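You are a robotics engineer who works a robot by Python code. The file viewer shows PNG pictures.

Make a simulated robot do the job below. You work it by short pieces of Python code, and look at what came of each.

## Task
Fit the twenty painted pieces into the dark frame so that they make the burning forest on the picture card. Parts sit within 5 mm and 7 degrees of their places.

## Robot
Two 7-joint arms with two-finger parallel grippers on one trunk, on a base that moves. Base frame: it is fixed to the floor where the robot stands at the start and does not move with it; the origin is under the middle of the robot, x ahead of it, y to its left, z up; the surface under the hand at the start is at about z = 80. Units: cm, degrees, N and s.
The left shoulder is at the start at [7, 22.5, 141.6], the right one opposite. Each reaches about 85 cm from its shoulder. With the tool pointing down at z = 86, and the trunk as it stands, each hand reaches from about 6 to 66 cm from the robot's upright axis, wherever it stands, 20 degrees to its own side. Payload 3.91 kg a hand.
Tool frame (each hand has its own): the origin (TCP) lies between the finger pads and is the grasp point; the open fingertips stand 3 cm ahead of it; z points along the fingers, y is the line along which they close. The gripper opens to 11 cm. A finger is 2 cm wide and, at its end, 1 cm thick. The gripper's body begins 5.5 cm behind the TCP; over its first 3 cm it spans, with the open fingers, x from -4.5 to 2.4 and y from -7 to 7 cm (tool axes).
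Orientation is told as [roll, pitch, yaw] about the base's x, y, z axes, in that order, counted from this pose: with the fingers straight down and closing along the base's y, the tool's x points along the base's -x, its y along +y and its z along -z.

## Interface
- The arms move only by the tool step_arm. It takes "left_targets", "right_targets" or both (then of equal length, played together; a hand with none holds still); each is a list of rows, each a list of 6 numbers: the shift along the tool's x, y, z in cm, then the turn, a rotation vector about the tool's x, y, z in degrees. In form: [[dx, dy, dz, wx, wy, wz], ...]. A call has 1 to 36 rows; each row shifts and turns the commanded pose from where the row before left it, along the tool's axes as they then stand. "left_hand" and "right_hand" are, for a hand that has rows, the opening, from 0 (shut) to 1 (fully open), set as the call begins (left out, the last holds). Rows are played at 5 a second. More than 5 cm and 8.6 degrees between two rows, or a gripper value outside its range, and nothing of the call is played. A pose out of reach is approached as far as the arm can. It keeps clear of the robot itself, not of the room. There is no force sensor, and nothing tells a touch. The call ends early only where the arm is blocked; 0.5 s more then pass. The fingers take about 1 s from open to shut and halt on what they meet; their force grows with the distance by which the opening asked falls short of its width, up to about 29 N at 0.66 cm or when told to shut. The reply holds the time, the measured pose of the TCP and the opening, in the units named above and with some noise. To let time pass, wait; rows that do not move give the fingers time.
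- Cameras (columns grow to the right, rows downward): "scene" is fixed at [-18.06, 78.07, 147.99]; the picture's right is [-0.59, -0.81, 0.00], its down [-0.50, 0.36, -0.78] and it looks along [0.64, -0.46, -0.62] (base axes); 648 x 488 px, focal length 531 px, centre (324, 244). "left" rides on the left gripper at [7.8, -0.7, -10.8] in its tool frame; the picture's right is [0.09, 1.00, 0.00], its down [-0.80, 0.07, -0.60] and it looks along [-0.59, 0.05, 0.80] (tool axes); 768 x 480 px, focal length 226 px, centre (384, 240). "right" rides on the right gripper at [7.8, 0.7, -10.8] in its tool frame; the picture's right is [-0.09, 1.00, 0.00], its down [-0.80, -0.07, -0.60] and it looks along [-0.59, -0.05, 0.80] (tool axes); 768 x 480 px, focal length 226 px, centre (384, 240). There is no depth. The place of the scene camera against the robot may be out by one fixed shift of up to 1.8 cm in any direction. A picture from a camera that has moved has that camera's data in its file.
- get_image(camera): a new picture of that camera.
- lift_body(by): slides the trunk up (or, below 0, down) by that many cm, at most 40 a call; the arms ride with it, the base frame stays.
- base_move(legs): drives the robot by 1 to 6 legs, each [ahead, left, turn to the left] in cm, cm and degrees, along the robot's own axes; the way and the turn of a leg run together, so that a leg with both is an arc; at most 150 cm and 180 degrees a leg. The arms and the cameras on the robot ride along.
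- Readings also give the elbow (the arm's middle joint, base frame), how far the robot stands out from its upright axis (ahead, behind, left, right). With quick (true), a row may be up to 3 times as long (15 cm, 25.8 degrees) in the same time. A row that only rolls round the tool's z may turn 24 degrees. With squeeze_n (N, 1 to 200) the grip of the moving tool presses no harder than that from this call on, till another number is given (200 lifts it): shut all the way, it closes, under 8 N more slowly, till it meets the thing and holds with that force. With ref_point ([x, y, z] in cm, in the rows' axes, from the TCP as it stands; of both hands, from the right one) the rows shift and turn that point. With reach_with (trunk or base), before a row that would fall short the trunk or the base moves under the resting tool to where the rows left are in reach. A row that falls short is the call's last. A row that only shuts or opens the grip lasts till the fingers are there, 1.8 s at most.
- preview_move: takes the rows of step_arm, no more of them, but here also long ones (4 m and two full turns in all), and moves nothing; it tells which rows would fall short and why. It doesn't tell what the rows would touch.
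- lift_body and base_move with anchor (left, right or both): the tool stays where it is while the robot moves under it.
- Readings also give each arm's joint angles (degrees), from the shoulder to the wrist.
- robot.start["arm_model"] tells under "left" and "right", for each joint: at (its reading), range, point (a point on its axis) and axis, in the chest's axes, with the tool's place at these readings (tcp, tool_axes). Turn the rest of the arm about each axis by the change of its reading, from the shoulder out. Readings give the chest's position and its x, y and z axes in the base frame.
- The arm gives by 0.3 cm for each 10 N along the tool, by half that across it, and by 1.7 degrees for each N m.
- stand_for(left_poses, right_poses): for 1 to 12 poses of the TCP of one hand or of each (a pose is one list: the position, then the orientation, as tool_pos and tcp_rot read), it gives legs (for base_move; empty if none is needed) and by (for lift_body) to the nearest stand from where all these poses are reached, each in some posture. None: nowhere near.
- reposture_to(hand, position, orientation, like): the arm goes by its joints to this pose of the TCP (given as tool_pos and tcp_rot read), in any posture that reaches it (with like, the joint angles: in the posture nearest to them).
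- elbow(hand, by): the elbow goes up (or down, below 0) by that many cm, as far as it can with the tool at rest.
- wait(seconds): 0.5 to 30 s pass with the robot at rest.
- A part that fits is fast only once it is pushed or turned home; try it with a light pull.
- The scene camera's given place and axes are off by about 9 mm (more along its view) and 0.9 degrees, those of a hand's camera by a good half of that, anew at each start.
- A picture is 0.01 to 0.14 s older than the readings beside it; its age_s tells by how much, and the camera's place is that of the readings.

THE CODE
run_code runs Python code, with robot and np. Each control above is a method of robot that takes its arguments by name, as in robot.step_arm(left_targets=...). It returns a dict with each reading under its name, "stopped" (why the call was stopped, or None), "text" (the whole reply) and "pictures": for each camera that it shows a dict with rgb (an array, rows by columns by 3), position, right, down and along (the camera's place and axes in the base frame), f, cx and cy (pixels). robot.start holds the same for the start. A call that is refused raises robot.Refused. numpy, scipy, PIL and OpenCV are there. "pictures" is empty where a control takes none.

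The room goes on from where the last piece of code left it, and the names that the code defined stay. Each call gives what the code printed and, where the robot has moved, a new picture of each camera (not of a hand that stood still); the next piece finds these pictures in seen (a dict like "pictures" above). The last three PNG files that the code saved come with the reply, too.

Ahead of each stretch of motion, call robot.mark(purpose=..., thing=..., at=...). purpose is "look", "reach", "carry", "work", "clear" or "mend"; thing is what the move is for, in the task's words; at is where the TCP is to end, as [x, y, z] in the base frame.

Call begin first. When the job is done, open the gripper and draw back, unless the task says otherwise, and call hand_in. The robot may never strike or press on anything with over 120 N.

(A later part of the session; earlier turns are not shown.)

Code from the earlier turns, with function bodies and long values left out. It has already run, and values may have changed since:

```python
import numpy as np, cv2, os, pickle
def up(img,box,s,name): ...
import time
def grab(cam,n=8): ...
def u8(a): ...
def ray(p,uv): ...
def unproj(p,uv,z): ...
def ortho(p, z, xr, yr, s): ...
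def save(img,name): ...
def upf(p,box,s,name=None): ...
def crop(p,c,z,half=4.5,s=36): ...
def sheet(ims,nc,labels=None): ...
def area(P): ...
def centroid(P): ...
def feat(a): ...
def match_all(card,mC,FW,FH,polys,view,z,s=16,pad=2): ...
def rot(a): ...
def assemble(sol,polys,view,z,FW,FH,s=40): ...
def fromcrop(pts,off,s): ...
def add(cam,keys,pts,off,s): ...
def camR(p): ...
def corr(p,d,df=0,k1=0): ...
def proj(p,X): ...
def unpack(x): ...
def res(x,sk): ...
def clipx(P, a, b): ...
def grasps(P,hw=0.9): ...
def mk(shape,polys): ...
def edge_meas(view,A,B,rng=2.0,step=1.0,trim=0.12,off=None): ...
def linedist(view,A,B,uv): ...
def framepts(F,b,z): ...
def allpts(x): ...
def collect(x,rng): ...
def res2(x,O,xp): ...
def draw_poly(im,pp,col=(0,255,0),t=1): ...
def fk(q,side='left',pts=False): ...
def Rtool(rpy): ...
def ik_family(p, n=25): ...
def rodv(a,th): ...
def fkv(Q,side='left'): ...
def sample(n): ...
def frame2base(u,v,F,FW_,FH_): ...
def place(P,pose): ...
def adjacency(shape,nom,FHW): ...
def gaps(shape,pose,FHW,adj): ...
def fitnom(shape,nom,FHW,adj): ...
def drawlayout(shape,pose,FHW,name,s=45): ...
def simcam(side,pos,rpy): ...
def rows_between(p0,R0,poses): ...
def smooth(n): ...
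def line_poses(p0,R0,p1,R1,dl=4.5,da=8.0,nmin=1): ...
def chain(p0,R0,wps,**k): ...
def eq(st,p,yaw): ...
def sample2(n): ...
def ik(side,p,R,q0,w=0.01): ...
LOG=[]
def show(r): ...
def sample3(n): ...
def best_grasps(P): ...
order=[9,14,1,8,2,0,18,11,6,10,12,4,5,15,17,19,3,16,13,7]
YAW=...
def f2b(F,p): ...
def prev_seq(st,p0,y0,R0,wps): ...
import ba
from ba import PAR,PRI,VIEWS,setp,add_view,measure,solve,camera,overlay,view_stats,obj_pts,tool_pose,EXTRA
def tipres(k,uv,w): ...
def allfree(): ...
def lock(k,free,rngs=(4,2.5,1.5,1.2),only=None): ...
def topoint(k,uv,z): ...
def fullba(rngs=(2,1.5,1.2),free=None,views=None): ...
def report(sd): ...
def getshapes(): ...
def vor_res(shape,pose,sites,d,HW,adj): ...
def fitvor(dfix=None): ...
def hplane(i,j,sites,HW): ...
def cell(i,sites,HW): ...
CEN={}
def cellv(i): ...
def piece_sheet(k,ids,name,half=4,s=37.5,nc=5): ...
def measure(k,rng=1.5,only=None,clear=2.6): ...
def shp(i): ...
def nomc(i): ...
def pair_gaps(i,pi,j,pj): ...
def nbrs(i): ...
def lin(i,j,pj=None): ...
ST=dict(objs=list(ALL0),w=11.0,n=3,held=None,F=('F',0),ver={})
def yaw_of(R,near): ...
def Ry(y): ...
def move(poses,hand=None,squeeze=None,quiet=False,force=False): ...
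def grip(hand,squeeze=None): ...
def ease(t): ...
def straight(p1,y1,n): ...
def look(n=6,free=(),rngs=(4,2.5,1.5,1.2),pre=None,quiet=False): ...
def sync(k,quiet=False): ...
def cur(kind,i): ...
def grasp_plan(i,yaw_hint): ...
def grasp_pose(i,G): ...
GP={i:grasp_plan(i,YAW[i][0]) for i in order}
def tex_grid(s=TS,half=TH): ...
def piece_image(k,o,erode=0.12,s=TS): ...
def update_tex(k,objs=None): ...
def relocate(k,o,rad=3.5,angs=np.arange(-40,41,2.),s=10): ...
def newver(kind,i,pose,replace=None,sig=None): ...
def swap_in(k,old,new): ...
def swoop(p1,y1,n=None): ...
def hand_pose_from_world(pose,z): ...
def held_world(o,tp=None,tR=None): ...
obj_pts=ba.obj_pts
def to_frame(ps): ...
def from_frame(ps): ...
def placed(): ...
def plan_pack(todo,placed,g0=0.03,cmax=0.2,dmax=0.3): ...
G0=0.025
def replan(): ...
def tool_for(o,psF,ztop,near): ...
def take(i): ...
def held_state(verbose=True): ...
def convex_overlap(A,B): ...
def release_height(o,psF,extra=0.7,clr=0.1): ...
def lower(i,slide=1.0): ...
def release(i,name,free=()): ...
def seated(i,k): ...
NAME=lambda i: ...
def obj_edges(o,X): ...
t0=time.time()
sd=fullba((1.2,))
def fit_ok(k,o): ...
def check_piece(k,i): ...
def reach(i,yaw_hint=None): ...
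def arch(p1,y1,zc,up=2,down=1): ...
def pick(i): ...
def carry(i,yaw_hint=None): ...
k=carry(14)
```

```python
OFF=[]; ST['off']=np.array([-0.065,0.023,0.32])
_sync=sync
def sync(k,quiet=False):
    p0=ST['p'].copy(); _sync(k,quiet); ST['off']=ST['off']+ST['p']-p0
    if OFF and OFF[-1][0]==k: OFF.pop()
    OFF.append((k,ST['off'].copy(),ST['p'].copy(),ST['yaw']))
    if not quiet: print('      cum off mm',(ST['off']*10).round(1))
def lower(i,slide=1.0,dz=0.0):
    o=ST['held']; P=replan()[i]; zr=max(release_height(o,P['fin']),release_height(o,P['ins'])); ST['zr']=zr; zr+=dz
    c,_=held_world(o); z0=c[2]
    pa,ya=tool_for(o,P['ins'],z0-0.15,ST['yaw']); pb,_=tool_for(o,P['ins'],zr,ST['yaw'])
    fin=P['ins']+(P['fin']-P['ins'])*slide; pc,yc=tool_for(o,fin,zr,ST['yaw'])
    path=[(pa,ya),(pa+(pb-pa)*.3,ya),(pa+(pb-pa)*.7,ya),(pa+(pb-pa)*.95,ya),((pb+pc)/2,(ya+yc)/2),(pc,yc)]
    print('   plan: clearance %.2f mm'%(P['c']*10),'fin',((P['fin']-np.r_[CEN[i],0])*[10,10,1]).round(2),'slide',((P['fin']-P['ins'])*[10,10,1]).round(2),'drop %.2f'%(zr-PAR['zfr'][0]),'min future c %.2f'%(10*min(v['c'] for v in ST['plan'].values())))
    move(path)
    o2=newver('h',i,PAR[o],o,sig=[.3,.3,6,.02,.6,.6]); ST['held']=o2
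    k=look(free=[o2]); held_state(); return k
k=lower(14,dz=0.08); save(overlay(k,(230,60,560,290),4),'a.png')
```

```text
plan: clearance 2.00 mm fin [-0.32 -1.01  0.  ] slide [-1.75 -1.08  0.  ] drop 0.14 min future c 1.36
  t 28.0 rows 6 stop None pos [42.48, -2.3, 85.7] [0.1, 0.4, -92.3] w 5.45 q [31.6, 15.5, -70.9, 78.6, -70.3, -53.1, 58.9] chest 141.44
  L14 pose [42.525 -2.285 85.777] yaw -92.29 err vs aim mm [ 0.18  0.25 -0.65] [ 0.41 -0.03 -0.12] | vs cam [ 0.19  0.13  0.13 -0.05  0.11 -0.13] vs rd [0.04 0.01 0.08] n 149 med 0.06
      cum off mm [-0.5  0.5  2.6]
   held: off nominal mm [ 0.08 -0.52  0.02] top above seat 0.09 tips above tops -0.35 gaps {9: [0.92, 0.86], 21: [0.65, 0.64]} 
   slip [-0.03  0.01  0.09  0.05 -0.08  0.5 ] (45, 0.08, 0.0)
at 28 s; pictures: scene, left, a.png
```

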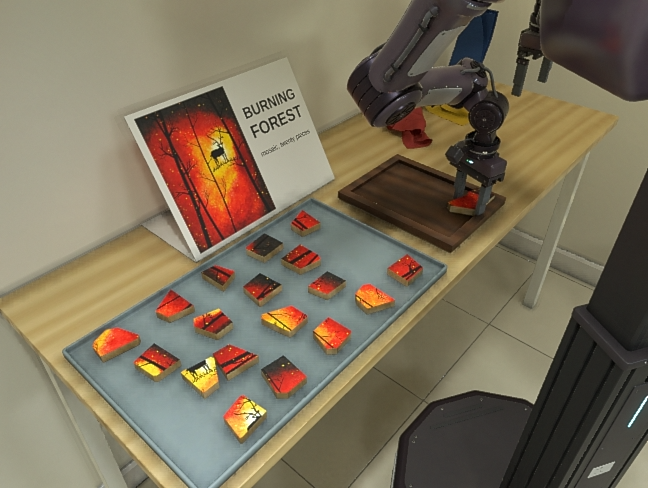

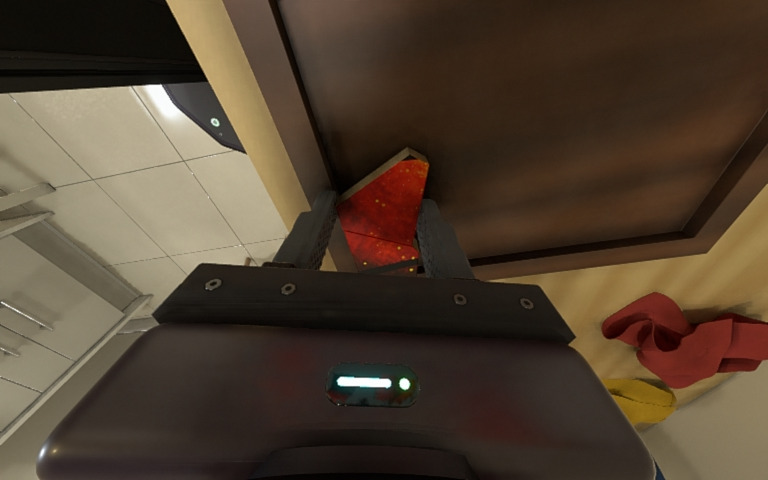

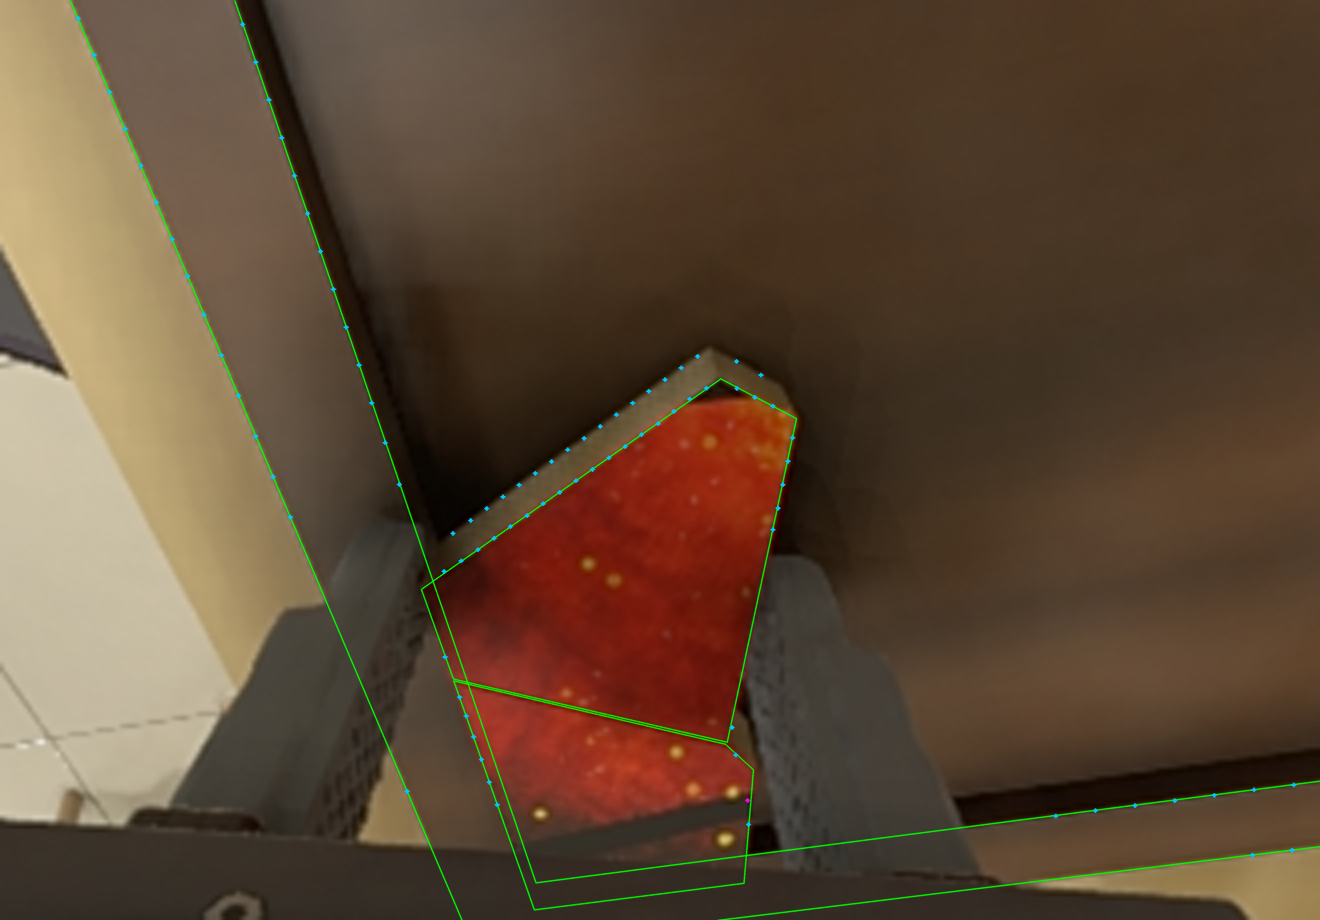

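```python
HSIG=[.3,.3,6,.006,.2,.2]
def take(i):
    o=cur('t',i); h=hand_pose_from_world(PAR[o],PAR['ztray'][0])
    ST['held']=newver('h',i,h,o,sig=HSIG); ST['h0']=h; ST['kgrasp']=ST['k']; return ST['held']
def slip_px(k):
    """largest image motion of the held piece's top since the grasp (px), from its texture"""
    o=ST['held']; uv=ba.proj(camera(k,tool=True),obj_pts(o)[:len(shp(o[1]))])
    m=np.zeros((480,768),np.uint8); cv2.fillPoly(m,[np.int32(np.round(uv))],1); m=cv2.erode(m,np.ones((7,7),np.uint8))
    def prep(v):
        g=np.log(v['rgb'].mean(2)+15).astype(np.float32); return cv2.GaussianBlur(g,(0,0),0.7)-cv2.GaussianBlur(g,(0,0),2.0)
    try:
        cc,Wm=cv2.findTransformECC(prep(VIEWS[ST['kgrasp']]),prep(VIEWS[k]),np.eye(2,3,dtype=np.float32),cv2.MOTION_EUCLIDEAN,(3,60,1e-5),m,1)
        d=uv@Wm[:,:2].T+Wm[:,2]-uv; return round(cc,2),d.mean(0).round(2).tolist(),round(float(abs(d).max()),2)
    except cv2.error: return None
def future_c(i,ps):
    pl_=placed(); pl_[i]=ps; todo=[j for j in order if j not in pl_]
    if not todo: return 0.2,4.
    P=plan_pack(todo,pl_,G0,dmax=0.32)
    return (min(v['c'] for v in P.values()),sum(v['c'] for v in P.values())) if P else (0,0)
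def trim(i,tol=0.02,force=False):
    o=ST['held']; ps,z,g=held_state(False); P=replan()[i]
    a,b=future_c(i,ps),future_c(i,P['fin']); dzz=z-ST['zr']
    print('   room for later pieces: now min %.2f sum %.1f, packed min %.2f sum %.1f; height error %.2f'%(a[0]*10,a[1]*10,b[0]*10,b[1]*10,dzz))
    if force or (a[0]<b[0]-tol and a[0]<0.13) or a[1]<b[1]-0.15 or dzz>0.2:
        p,y=tool_for(o,P['fin'],min(z,max(ST['zr'],z-0.3)) if dzz>0.1 else z,ST['yaw']); move([(p,y),(p,y)])
        o2=newver('h',i,PAR[o],o,sig=HSIG); ST['held']=o2; look(free=[o2]); held_state(); return True
    return False
ST['kgrasp']='L12'; print(slip_px('L13'),slip_px('L14'))
o=ST['held']; PRI[o]=(ST['h0'].copy(),np.array(HSIG)); lock('L14',[('v','L14'),o],(1.2,)); sync('L14'); held_state()
trim(14)
k=release(14,NAME(14)); save(overlay(k,(230,60,560,290),4),'a.png')
```

```text
(0.92, [-0.02, 0.05], 0.13) (0.93, [-0.01, 0.02], 0.07)
  L14 pose [42.524 -2.285 85.776] yaw -92.29 err vs aim mm [ 0.18  0.25 -0.65] [ 0.41 -0.03 -0.12] | vs cam [ 0.19  0.13  0.13 -0.05  0.11 -0.13] vs rd [0.04 0.01 0.08] n 149 med 0.07
      cum off mm [-0.5  0.5  2.5]
   held: off nominal mm [ 0.1  -0.67 -0.09] top above seat 0.05 tips above tops -0.35 gaps {9: [0.74, 0.78], 21: [0.65, 0.67]} 
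   slip [-0.01  0.01 -0.02  0.   -0.1   0.19] (45, 0.13, 0.0)
   room for later pieces: now min 1.34 sum 32.8, packed min 1.36 sum 33.1; height error -0.01
  t 29.2 rows 1 stop None pos [42.31, -2.38, 85.49] [0.0, 0.4, -92.4] w 6.45 q [31.6, 15.4, -70.9, 78.3, -70.4, -53.1, 58.9] chest 141.44
  L15 pose [42.445 -2.345 85.69 ] yaw -92.30 err vs aim mm [-0.79 -0.6  -0.86] [ 0.09  0.02 -0.01] | vs cam [-0.1  -0.   -0.03 -0.01 -0.03 -0.09] vs rd [0.14 0.03 0.2 ] n 160 med 0.09
      cum off mm [-1.3 -0.1  1.7]
   SEATED 14 off nominal mm [ 0.16 -0.7   0.04] gaps {9: [0.8, 0.73], 21: [0.74, 0.73]} dz,tilt [ 0.11  0.75 -0.54] +- [0.02 0.34 0.38] (56, 0.19, 0.02)
at 29 s; pictures: scene, left, a.png
```

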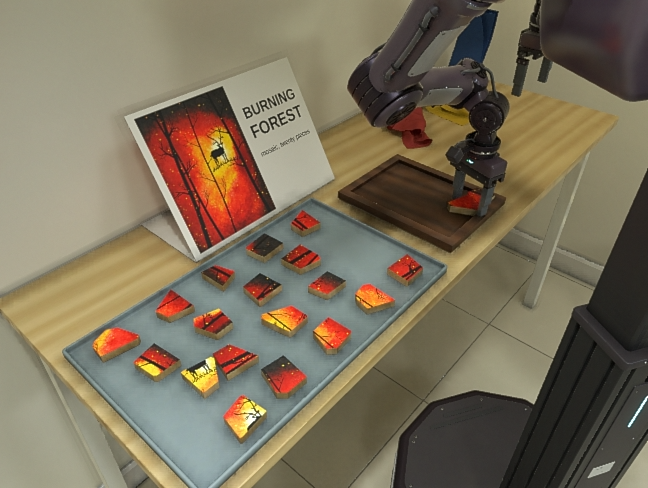

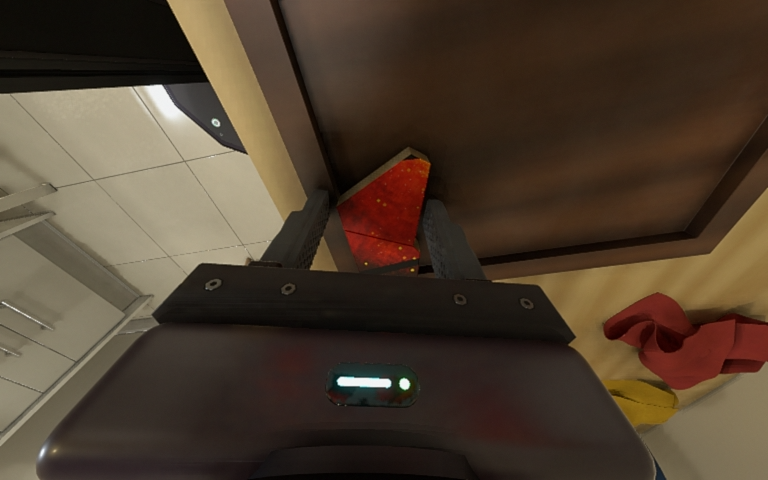

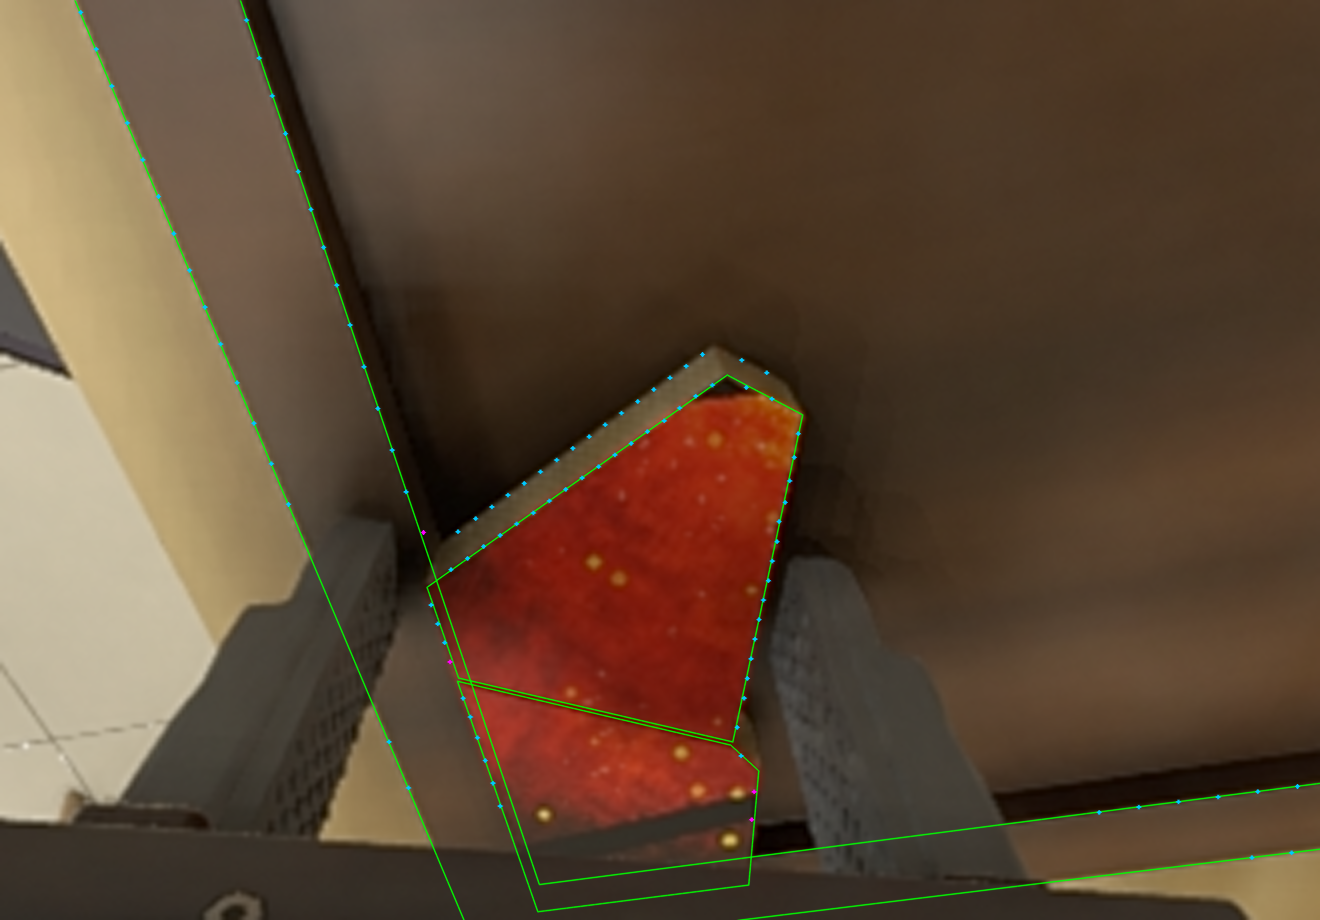

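```python
def refine():
    ks=list(VIEWS)
    for k in ks[-8:]: measure(k,1.2)
    sd=solve(allfree(),iters=3,cs=1.5); sync(ST['k'],True)
    print('   model',*[f"{kk} {PAR[kk].round(3)}" for kk in('T','ztray','zrim','zfr','Fdim','tile')],'he',PAR['he','left'].round(2))
    pickle.dump((PAR,PRI,{a:b for a,b in ST.items()}),open('state.pkl','wb'))
_rh=release_height
def release_height(o,psF): return max(_rh(o,psF,clr=0.14),PAR['zfr'][0]+0.16)
def carry(i,yaw_hint=None):
    o=ST['held']; P=replan()[i]; yh=YAW[i][1] if yaw_hint is None else yaw_hint
    p,y=tool_for(o,P['ins'],PAR['zfr'][0]+PAR['T'][0]+0.3,yh)
    pf,_=tool_for(o,P['fin'],PAR['zfr'][0]+0.5,yh)
    robot.mark(purpose='carry',thing=NAME(i),at=[float(v) for v in pf])
    move(arch(p,y,88.8,up=2,down=1))
    k=look(free=[o]); held_state(); print('   slip px',slip_px(k)); return k
DEPTH=0.5
refine(); seated(14,ST['k'])
k,moved=reach(1); a=overlay(k,(230,60,560,290),2.5)
if not moved:
    k=pick(1); b=overlay(k,(230,60,560,290),2.5); k=carry(1); save(overlay(k,(170,0,640,300),3),'b.png'); a=np.hstack([a,b])
save(a,'a.png')
```

```text
model T [1.639] ztray [82.15] zrim [82.24] zfr [83.101] Fdim [26.004 19.521  1.967  0.8  ] tile [25.994 19.518] he [ 0.44  0.12  0.45 -0.36  0.13 -0.29 -0.   -0.24 -0.24]
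   SEATED 14 off nominal mm [ 0.04 -0.57  0.14] gaps {9: [0.81, 0.61], 21: [0.66, 0.62]} dz,tilt [ 0.06  0.61 -0.29] +- [0.02 0.33 0.37] (56, 0.17, 0.0)
  t 34.3 rows 20 stop None pos [50.61, 61.67, 85.96] [-0.4, -0.1, -49.3] w 7.38 q [4.5, 79.7, -59.2, 61.4, -35.8, 13.5, 42.8] chest 141.48
  L16 pose [50.662 61.657 86.068] yaw -49.44 err vs aim mm [-3.15  0.7  -2.82] [-0.38  0.07  0.12] | vs cam [-0.18  0.02  0.01  0.02 -0.16 -0.12] vs rd [ 0.05 -0.01  0.11] n 516 med 0.25
      cum off mm [-4.3  0.4 -1.4]
   piece 1 match 0.92 [ 0.  -0.1  3. ] (65, 0.45, 0.37) MOVED
  L16 pose [50.672 61.663 86.065] yaw -49.44 err vs aim mm [-3.06  0.76 -2.85] [-0.38  0.1   0.12] | vs cam [-0.17  0.03  0.01  0.02 -0.13 -0.12] vs rd [ 0.06 -0.01  0.11] n 515 med 0.22
      cum off mm [-4.2  0.5 -1.4]
   now [ 51.18693627  62.53146514 105.39071226] (64, 0.11, 0.06)
at 34 s; pictures: scene, left, a.png
```

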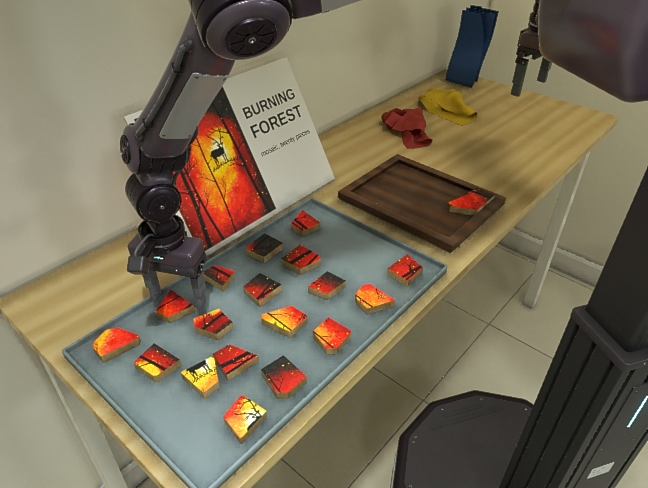

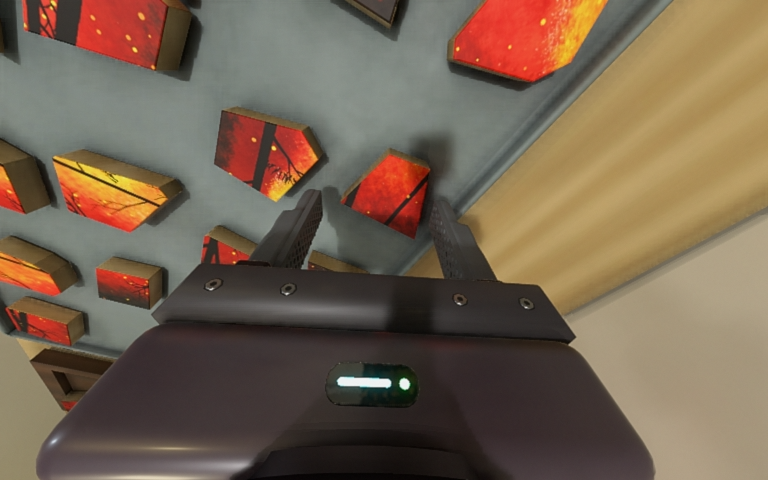

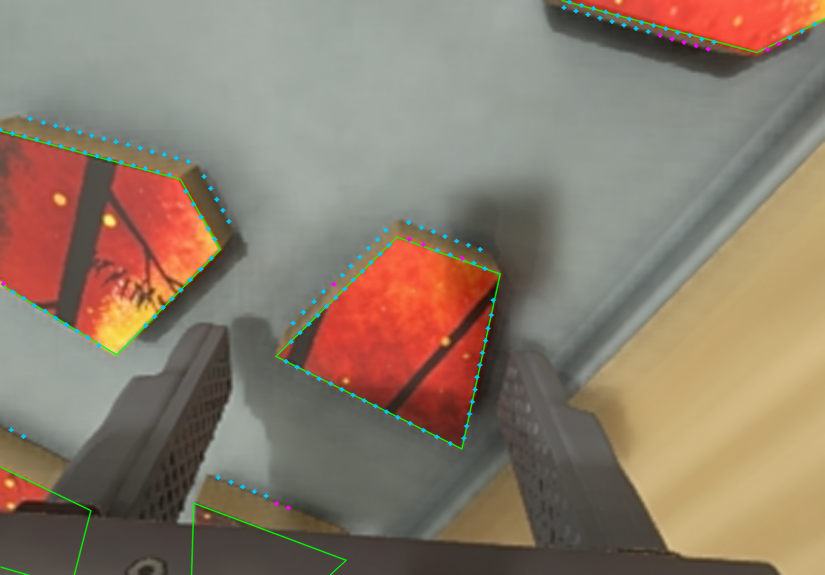

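```python
for _ in range(2): refine()
print(view_stats('L16'))
# rim lines: draw the tray's far rim in top views at several heights from cameras on different sides
ims=[]
for k in('S0','L2','L3','L16','R0'):
    row=[]
    for z in(81.0,81.5,82.0):
        c=camera(k); F=PAR[('F',0)]
        # profile across the far rim, along the table's axis
        t=np.arange(-3,3,0.025); y0=(40 if k!='L16' else 68) if k not in('L3',) else 28
        al=np.arange(-2,2,0.025); base=np.array([56.6,56.0])+rot(13.3)@[0,y0-56]
        Wp=base+t[None,:,None]*(rot(13.3)@[1,0])+al[:,None,None]*(rot(13.3)@[0,1])
        uv=ba.proj(c,np.concatenate([Wp,np.full(Wp.shape[:2]+(1,),z)],-1)).astype(np.float32)
        im=cv2.remap(c['rgb'],uv[...,0],uv[...,1],cv2.INTER_CUBIC); im[:,::40]*=0.8; row.append(im)
    ims.append(np.hstack(row))
save(cv2.resize(np.vstack(ims),None,fx=1.6,fy=1.2)*1.3,'a.png')
print([camera(k)['position'].round(0) for k in('S0','L2','L3','L16','R0')])
p,y=grasp_pose(1,GP[1]); w=ST['w']
Q=place(np.array([[1,w/2+1],[-1,w/2+1],[1,w/2],[-1,w/2]]),np.r_[p[:2],y]); print(((Q-[56.6,56.0])@rot(13.3)).round(2))
```

```text
model T [1.647] ztray [82.152] zrim [82.236] zfr [83.105] Fdim [26.003 19.526  1.967  0.8  ] tile [26.009 19.498] he [ 0.45  0.12  0.45 -0.35  0.12 -0.28 -0.   -0.22 -0.22]
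   model T [1.648] ztray [82.152] zrim [82.236] zfr [83.108] Fdim [26.003 19.526  1.967  0.8  ] tile [26.01  19.493] he [ 0.45  0.12  0.45 -0.35  0.12 -0.28 -0.   -0.22 -0.24]
{('t', 0, 0): (67, 0.09, 0.0), ('t', 2, 0): (7, 0.15, 0.29), ('t', 5, 0): (14, 0.04, 0.0), ('t', 6, 0): (70, 0.07, 0.01), ('t', 7, 0): (12, 0.05, 0.0), ('t', 11, 0): (55, 0.07, 0.04), ('t', 12, 0): (72, 0.11, 0.08), ('t', 13, 0): (34, 0.09, 0.03), ('t', 17, 0): (26, 0.09, 0.0), ('t', 18, 0): (34, 0.27, 0.06), ('t', 19, 0): (38, 0.38, 0.24), ('F', 0): (19, 0.1, 0.0), ('t', 1, 1): (64, 0.09, 0.02)}
[array([-18.,  79., 148.]), array([ 31.,  37., 107.]), array([ 50.,  32., 107.]), array([46., 67., 97.]), array([ 38.,   2., 116.])]
[[ 0.5   7.97]
 [-0.41  9.75]
 [-0.39  7.51]
 [-1.3   9.29]]
at 34 s; pictures: a.png
```

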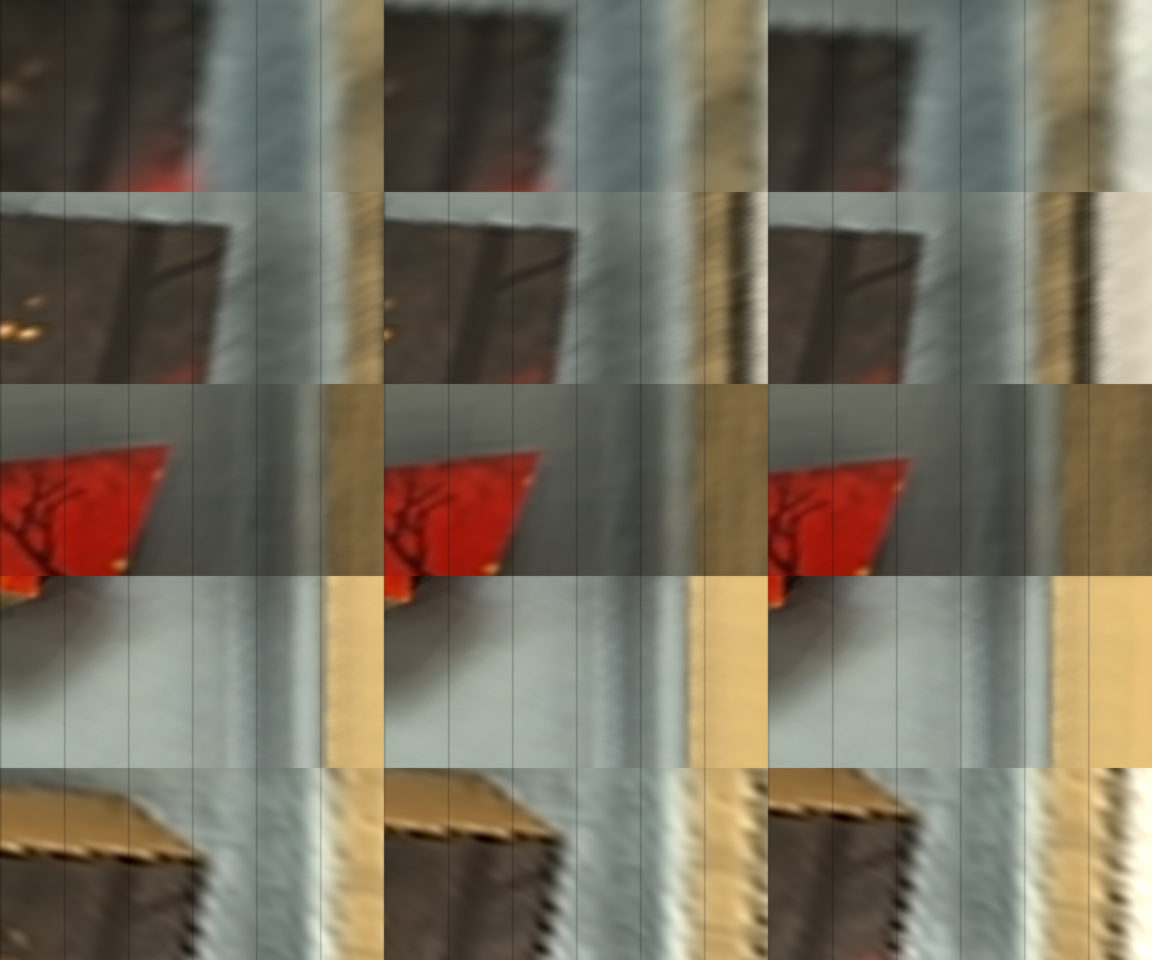

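```python
def check_piece(k,i):
    o=cur('t',i); sc,ps=relocate(k,o,rad=4.0,angs=np.arange(-30,31,3.))
    d=ps-PAR[o]; moved=np.hypot(*d[:2])>0.3 or abs(d[2])>5
    if not moved:
        for _ in range(2): measure(k,1.5); solve(allfree(),iters=2)
        sync(k,True); moved=not fit_ok(k,o)
    print('   piece',i,'match %.2f'%sc,d.round(2),view_stats(k).get(o),'MOVED' if moved else '')
    if moved:
        o2=newver('t',i,ps,o); swap_in(k,o,o2); lock(k,[('v',k),o2],(3,2,1.5,1.2)); sync(k); print('   now',PAR[o2],view_stats(k).get(o2))
    return moved
k=pick(1); save(overlay(k,(230,60,560,290),2.5),'a.png'); k=carry(1); save(overlay(k,(170,0,640,300),3),'b.png')
```

```text
t 35.2 rows 3 stop None pos [50.85, 61.45, 84.51] [0.0, -0.1, -49.5] w 7.38 q [5.9, 76.4, -59.4, 57.7, -36.3, 12.7, 40.9] chest 141.48
  L17 pose [50.978 61.479 84.587] yaw -49.49 err vs aim mm [-0.56 -1.09 -0.65] [-0.01 -0.06  0.08] | vs cam [ 0.   -0.02  0.07  0.09  0.04 -0.09] vs rd [0.13 0.03 0.08] n 485 med 0.14
      cum off mm [-4.5 -1.  -2.1]
   trim mm [0.56 1.09 0.65] -0.08
  t 36.5 rows 3 stop None pos [50.96, 61.59, 84.47] [-0.1, 0.1, -49.6] w 5.76 q [6.2, 76.3, -59.4, 57.5, -36.7, 12.6, 40.6] chest 141.48
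  L18 pose [51.042 61.558 84.653] yaw -49.50 err vs aim mm [ 0.08 -0.3   0.01] [0.15 0.06 0.07] | vs cam [ 0.04  0.07 -0.06  0.09 -0.   -0.1 ] vs rd [ 0.08 -0.03  0.18] n 483 med 0.14
      cum off mm [-4.5 -1.3 -2.1]
   gripped: w 5.76 (plan 5.82) depth 0.50 shift [ 0.03 -0.05 -0.26] (63, 0.15, 0.03)
  t 41.4 rows 21 stop None pos [40.15, 2.39, 87.64] [0.2, -0.1, -140.8] w 5.78 q [29.1, 25.1, -71.6, 92.6, -73.5, -53.2, 16.7] chest 141.57
  L19 pose [40.387  2.334 87.669] yaw -140.84 err vs aim mm [1.6  1.12 1.1 ] [-0.23 -0.09  0.19] | vs cam [ 0.18 -0.01 -0.06 -0.02 -0.01 -0.14] vs rd [ 0.24 -0.06  0.03] n 207 med 0.07
      cum off mm [-2.9 -0.1 -1. ]
   held: off nominal mm [ 3.34  1.65 -0.14] top above seat 2.06 tips above tops 1.56 gaps {14: [1.64, 1.84], 21: [3.76, 3.91]} 
   slip [ 0.01  0.01 -0.32  0.   -0.13  0.13] (60, 0.08, 0.0)
   slip px (0.98, [-0.02, -0.07], 0.08)
at 41 s; pictures: scene, left, a.png, b.png
```

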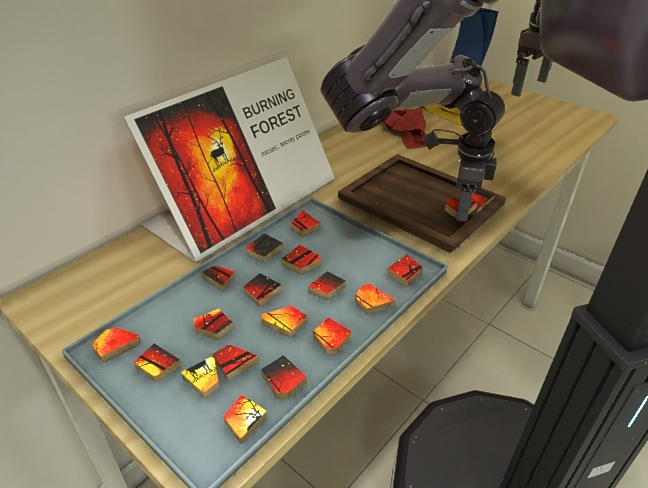

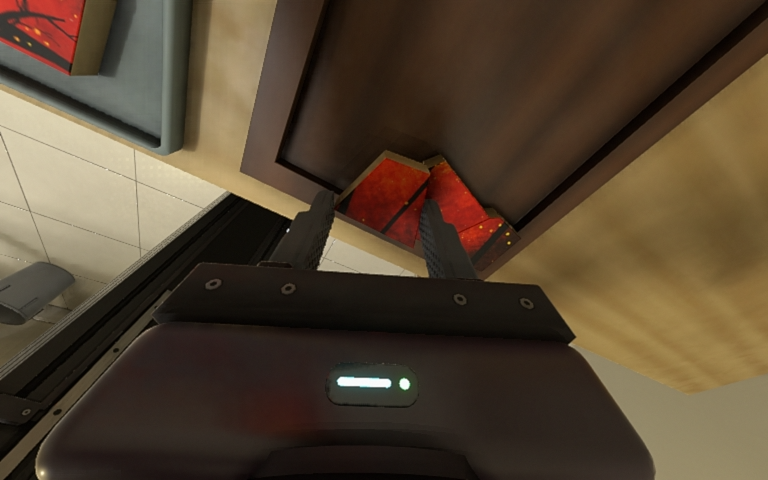

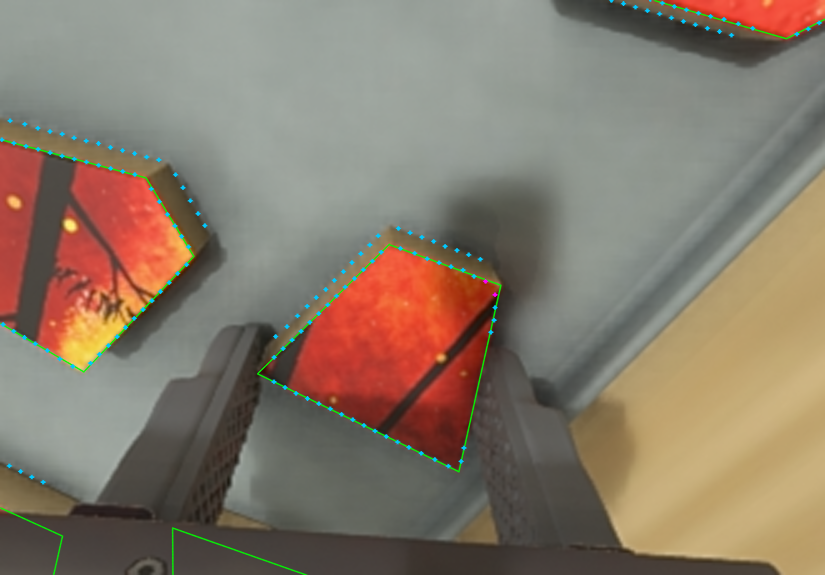

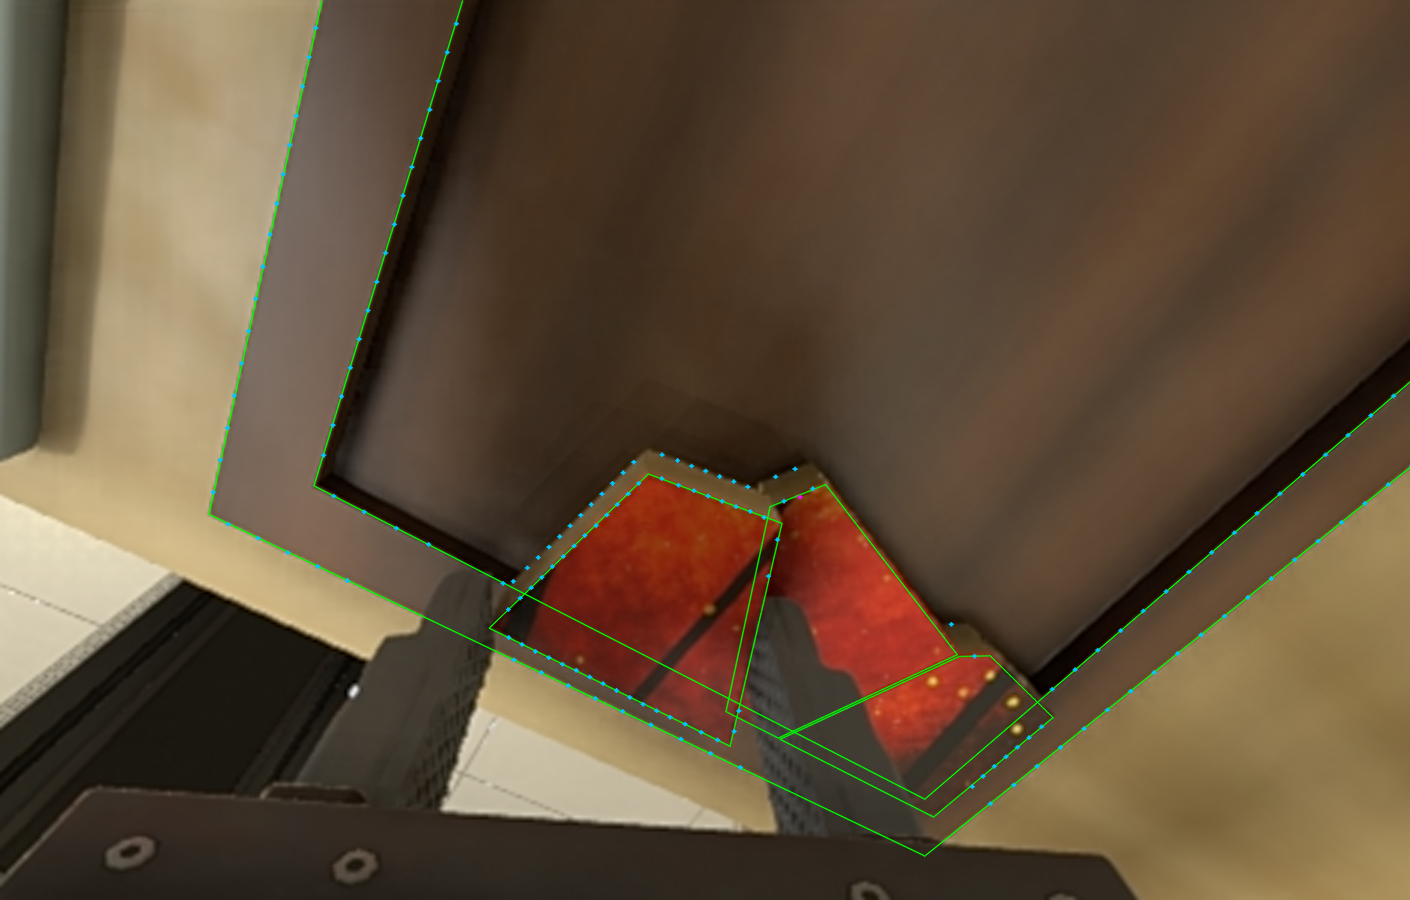

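```python
def lower(i,slide=1.0,dz=0.0):
    o=ST['held']; P=replan()[i]; zr=max(release_height(o,P['fin']),release_height(o,P['ins'])); ST['zr']=zr; zr+=dz
    c,_=held_world(o); z0=c[2]
    pa,ya=tool_for(o,P['ins'],z0-0.12,ST['yaw']); pb,_=tool_for(o,P['ins'],zr,ST['yaw'])
    fin=P['ins']+(P['fin']-P['ins'])*slide; pc,yc=tool_for(o,fin,zr,ST['yaw'])
    path=[(pa,ya),(pa+(pb-pa)*.3,ya),(pa+(pb-pa)*.7,ya),(pa+(pb-pa)*.95,ya),((pb+pc)/2,(ya+yc)/2),(pc,yc)]
    print('   plan: clearance %.2f mm'%(P['c']*10),'fin',((P['fin']-np.r_[CEN[i],0])*[10,10,1]).round(2),'slide',((P['fin']-P['ins'])*[10,10,1]).round(2),'drop %.2f'%(zr-PAR['zfr'][0]),'min future c %.2f'%(10*min(v['c'] for v in ST['plan'].values())))
    move(path)
    o2=newver('h',i,PAR[o],o,sig=HSIG); ST['held']=o2
    k=look(free=[o2]); held_state(); ST['slip']=slip_px(k); print('   slip px',ST['slip']); return k
refine(); held_state()
k=lower(1); save(overlay(k,(230,60,560,290),4),'a.png')
```

```text
model T [1.654] ztray [82.154] zrim [82.235] zfr [83.109] Fdim [26.002 19.528  1.968  0.8  ] tile [26.02  19.485] he [ 0.45  0.12  0.45 -0.34  0.12 -0.28 -0.   -0.23 -0.32]
   held: off nominal mm [ 3.33  1.73 -0.13] top above seat 2.05 tips above tops 1.55 gaps {14: [1.74, 1.92], 21: [3.73, 3.84]} 
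   slip [ 0.    0.01 -0.31  0.   -0.09  0.1 ] (60, 0.08, 0.0)
   plan: clearance 2.00 mm fin [-0.19 -1.64  0.  ] slide [-1.75 -2.76  0.  ] drop 0.64 min future c 1.40
  t 42.7 rows 6 stop None pos [39.99, 2.17, 86.19] [0.4, 0.5, -140.7] w 5.78 q [28.8, 24.2, -73.1, 90.3, -69.9, -53.8, 14.0] chest 141.49
  L20 pose [40.133  2.146 86.335] yaw -140.76 err vs aim mm [0.15 2.3  0.86] [-0.14 -0.64 -0.04] | vs cam [-0.01  0.07  0.01 -0.17  0.12  0.  ] vs rd [ 0.14 -0.02  0.14] n 233 med 0.07
      cum off mm [-2.8  2.2 -0.2]
   held: off nominal mm [ 0.76  0.5  -0.11] top above seat 0.73 tips above tops 0.23 gaps {14: [1.73, 1.89], 21: [1.16, 1.26]} 
   slip [-0.    0.   -0.38  0.   -0.32  0.06] (59, 0.07, 0.02)
   slip px (0.98, [-0.01, -0.08], 0.08)
at 43 s; pictures: scene, left, a.png
```

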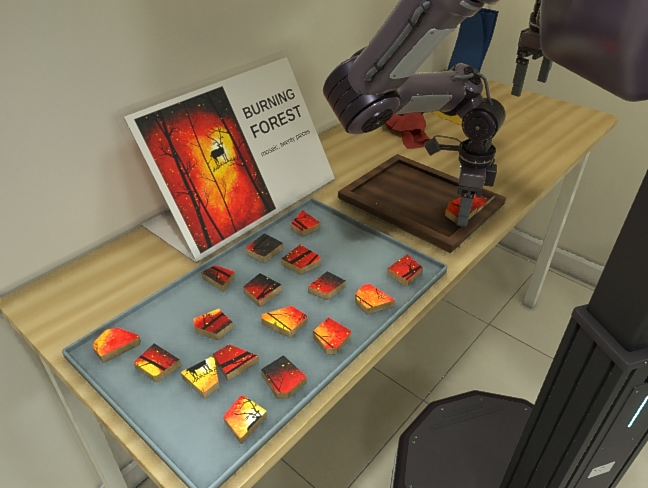

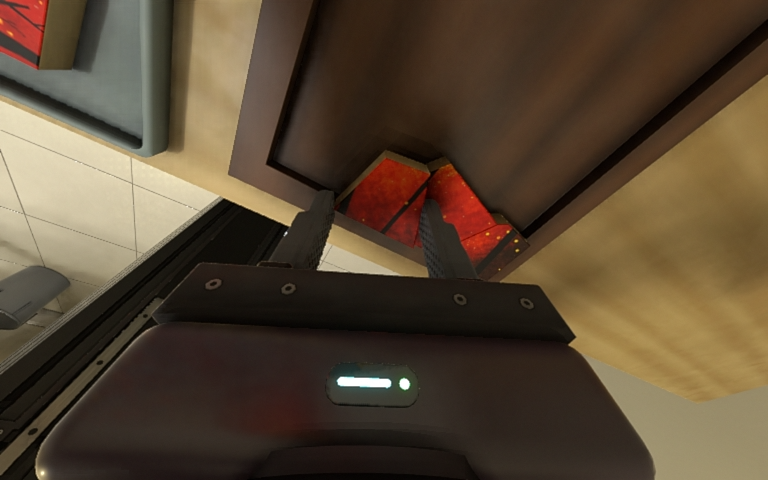

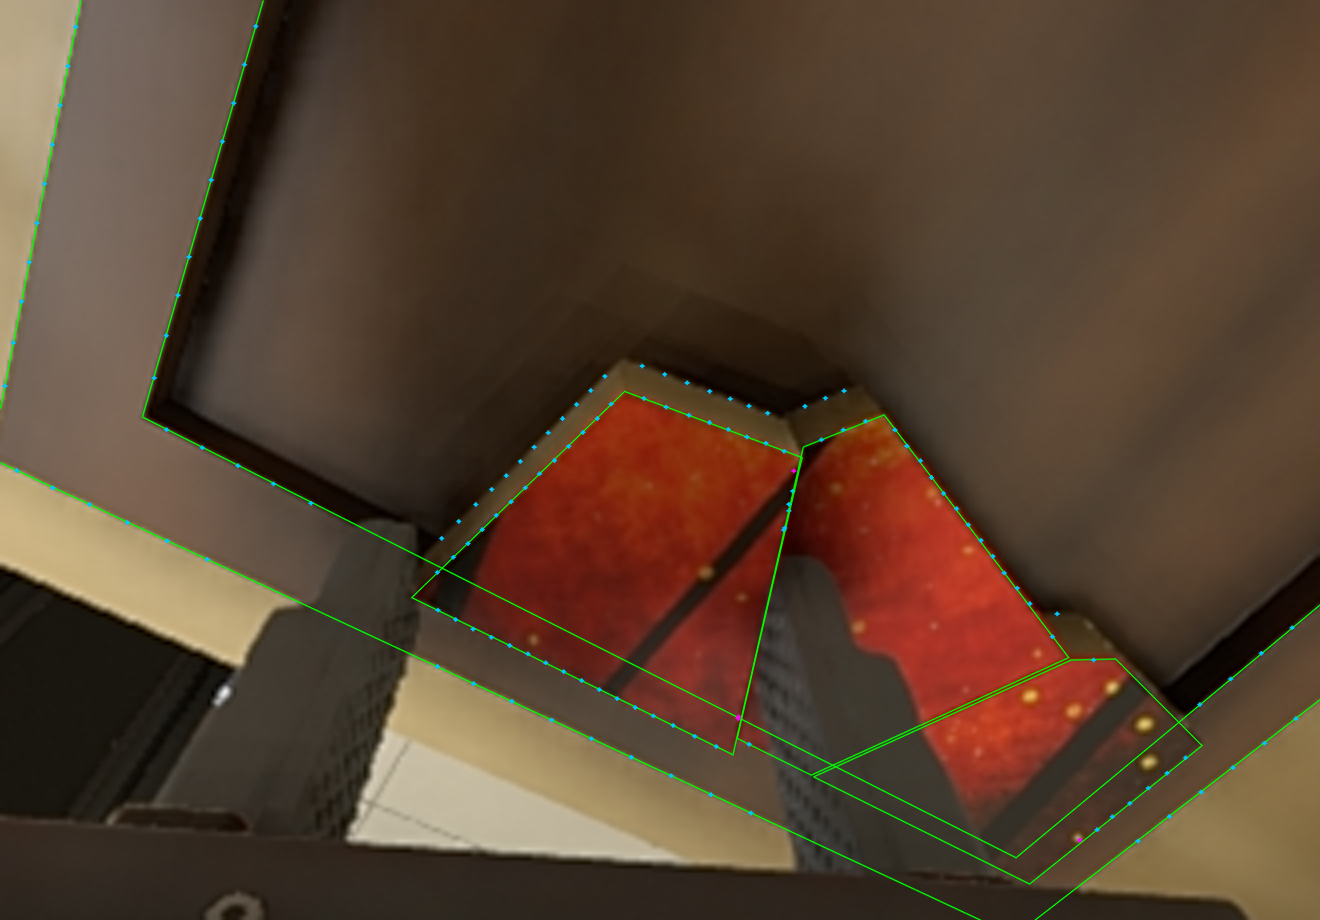

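```python
move([(ST['p'],ST['yaw'],ST['R'])]*2)
o=ST['held']; k=look(free=[o]); held_state(); print(slip_px(k))
print([(l['time_s']) for l in LOG])
```

```text
t 43.2 rows 2 stop None pos [39.99, 2.17, 86.19] [0.4, 0.5, -140.7] w 5.78 q [28.8, 24.2, -73.1, 90.3, -69.9, -53.9, 14.1] chest 141.48
  L21 pose [40.128  2.137 86.334] yaw -140.70 err vs aim mm [-0.05 -0.08 -0.01] [ 0.03 -0.04  0.06] | vs cam [-0.01  0.07  0.01 -0.16  0.09  0.03] vs rd [ 0.14 -0.03  0.14] n 230 med 0.07
      cum off mm [-2.8  2.1 -0.2]
   held: off nominal mm [ 0.71  0.44 -0.03] top above seat 0.73 tips above tops 0.23 gaps {14: [1.73, 1.82], 21: [1.16, 1.17]} 
   slip [-0.    0.   -0.36  0.   -0.32  0.05] (59, 0.08, 0.02)
(0.98, [-0.02, -0.07], 0.09)
[2.6, 5.3, 7.3, 8.7, 9.9, 11.2, 15.1, 16.6, 17.3, 20.8, 21.8, 23.1, 26.5, 28.0, 29.2, 34.3, 35.2, 36.5, 41.4, 42.7, 43.2]
at 43 s; pictures: scene
```

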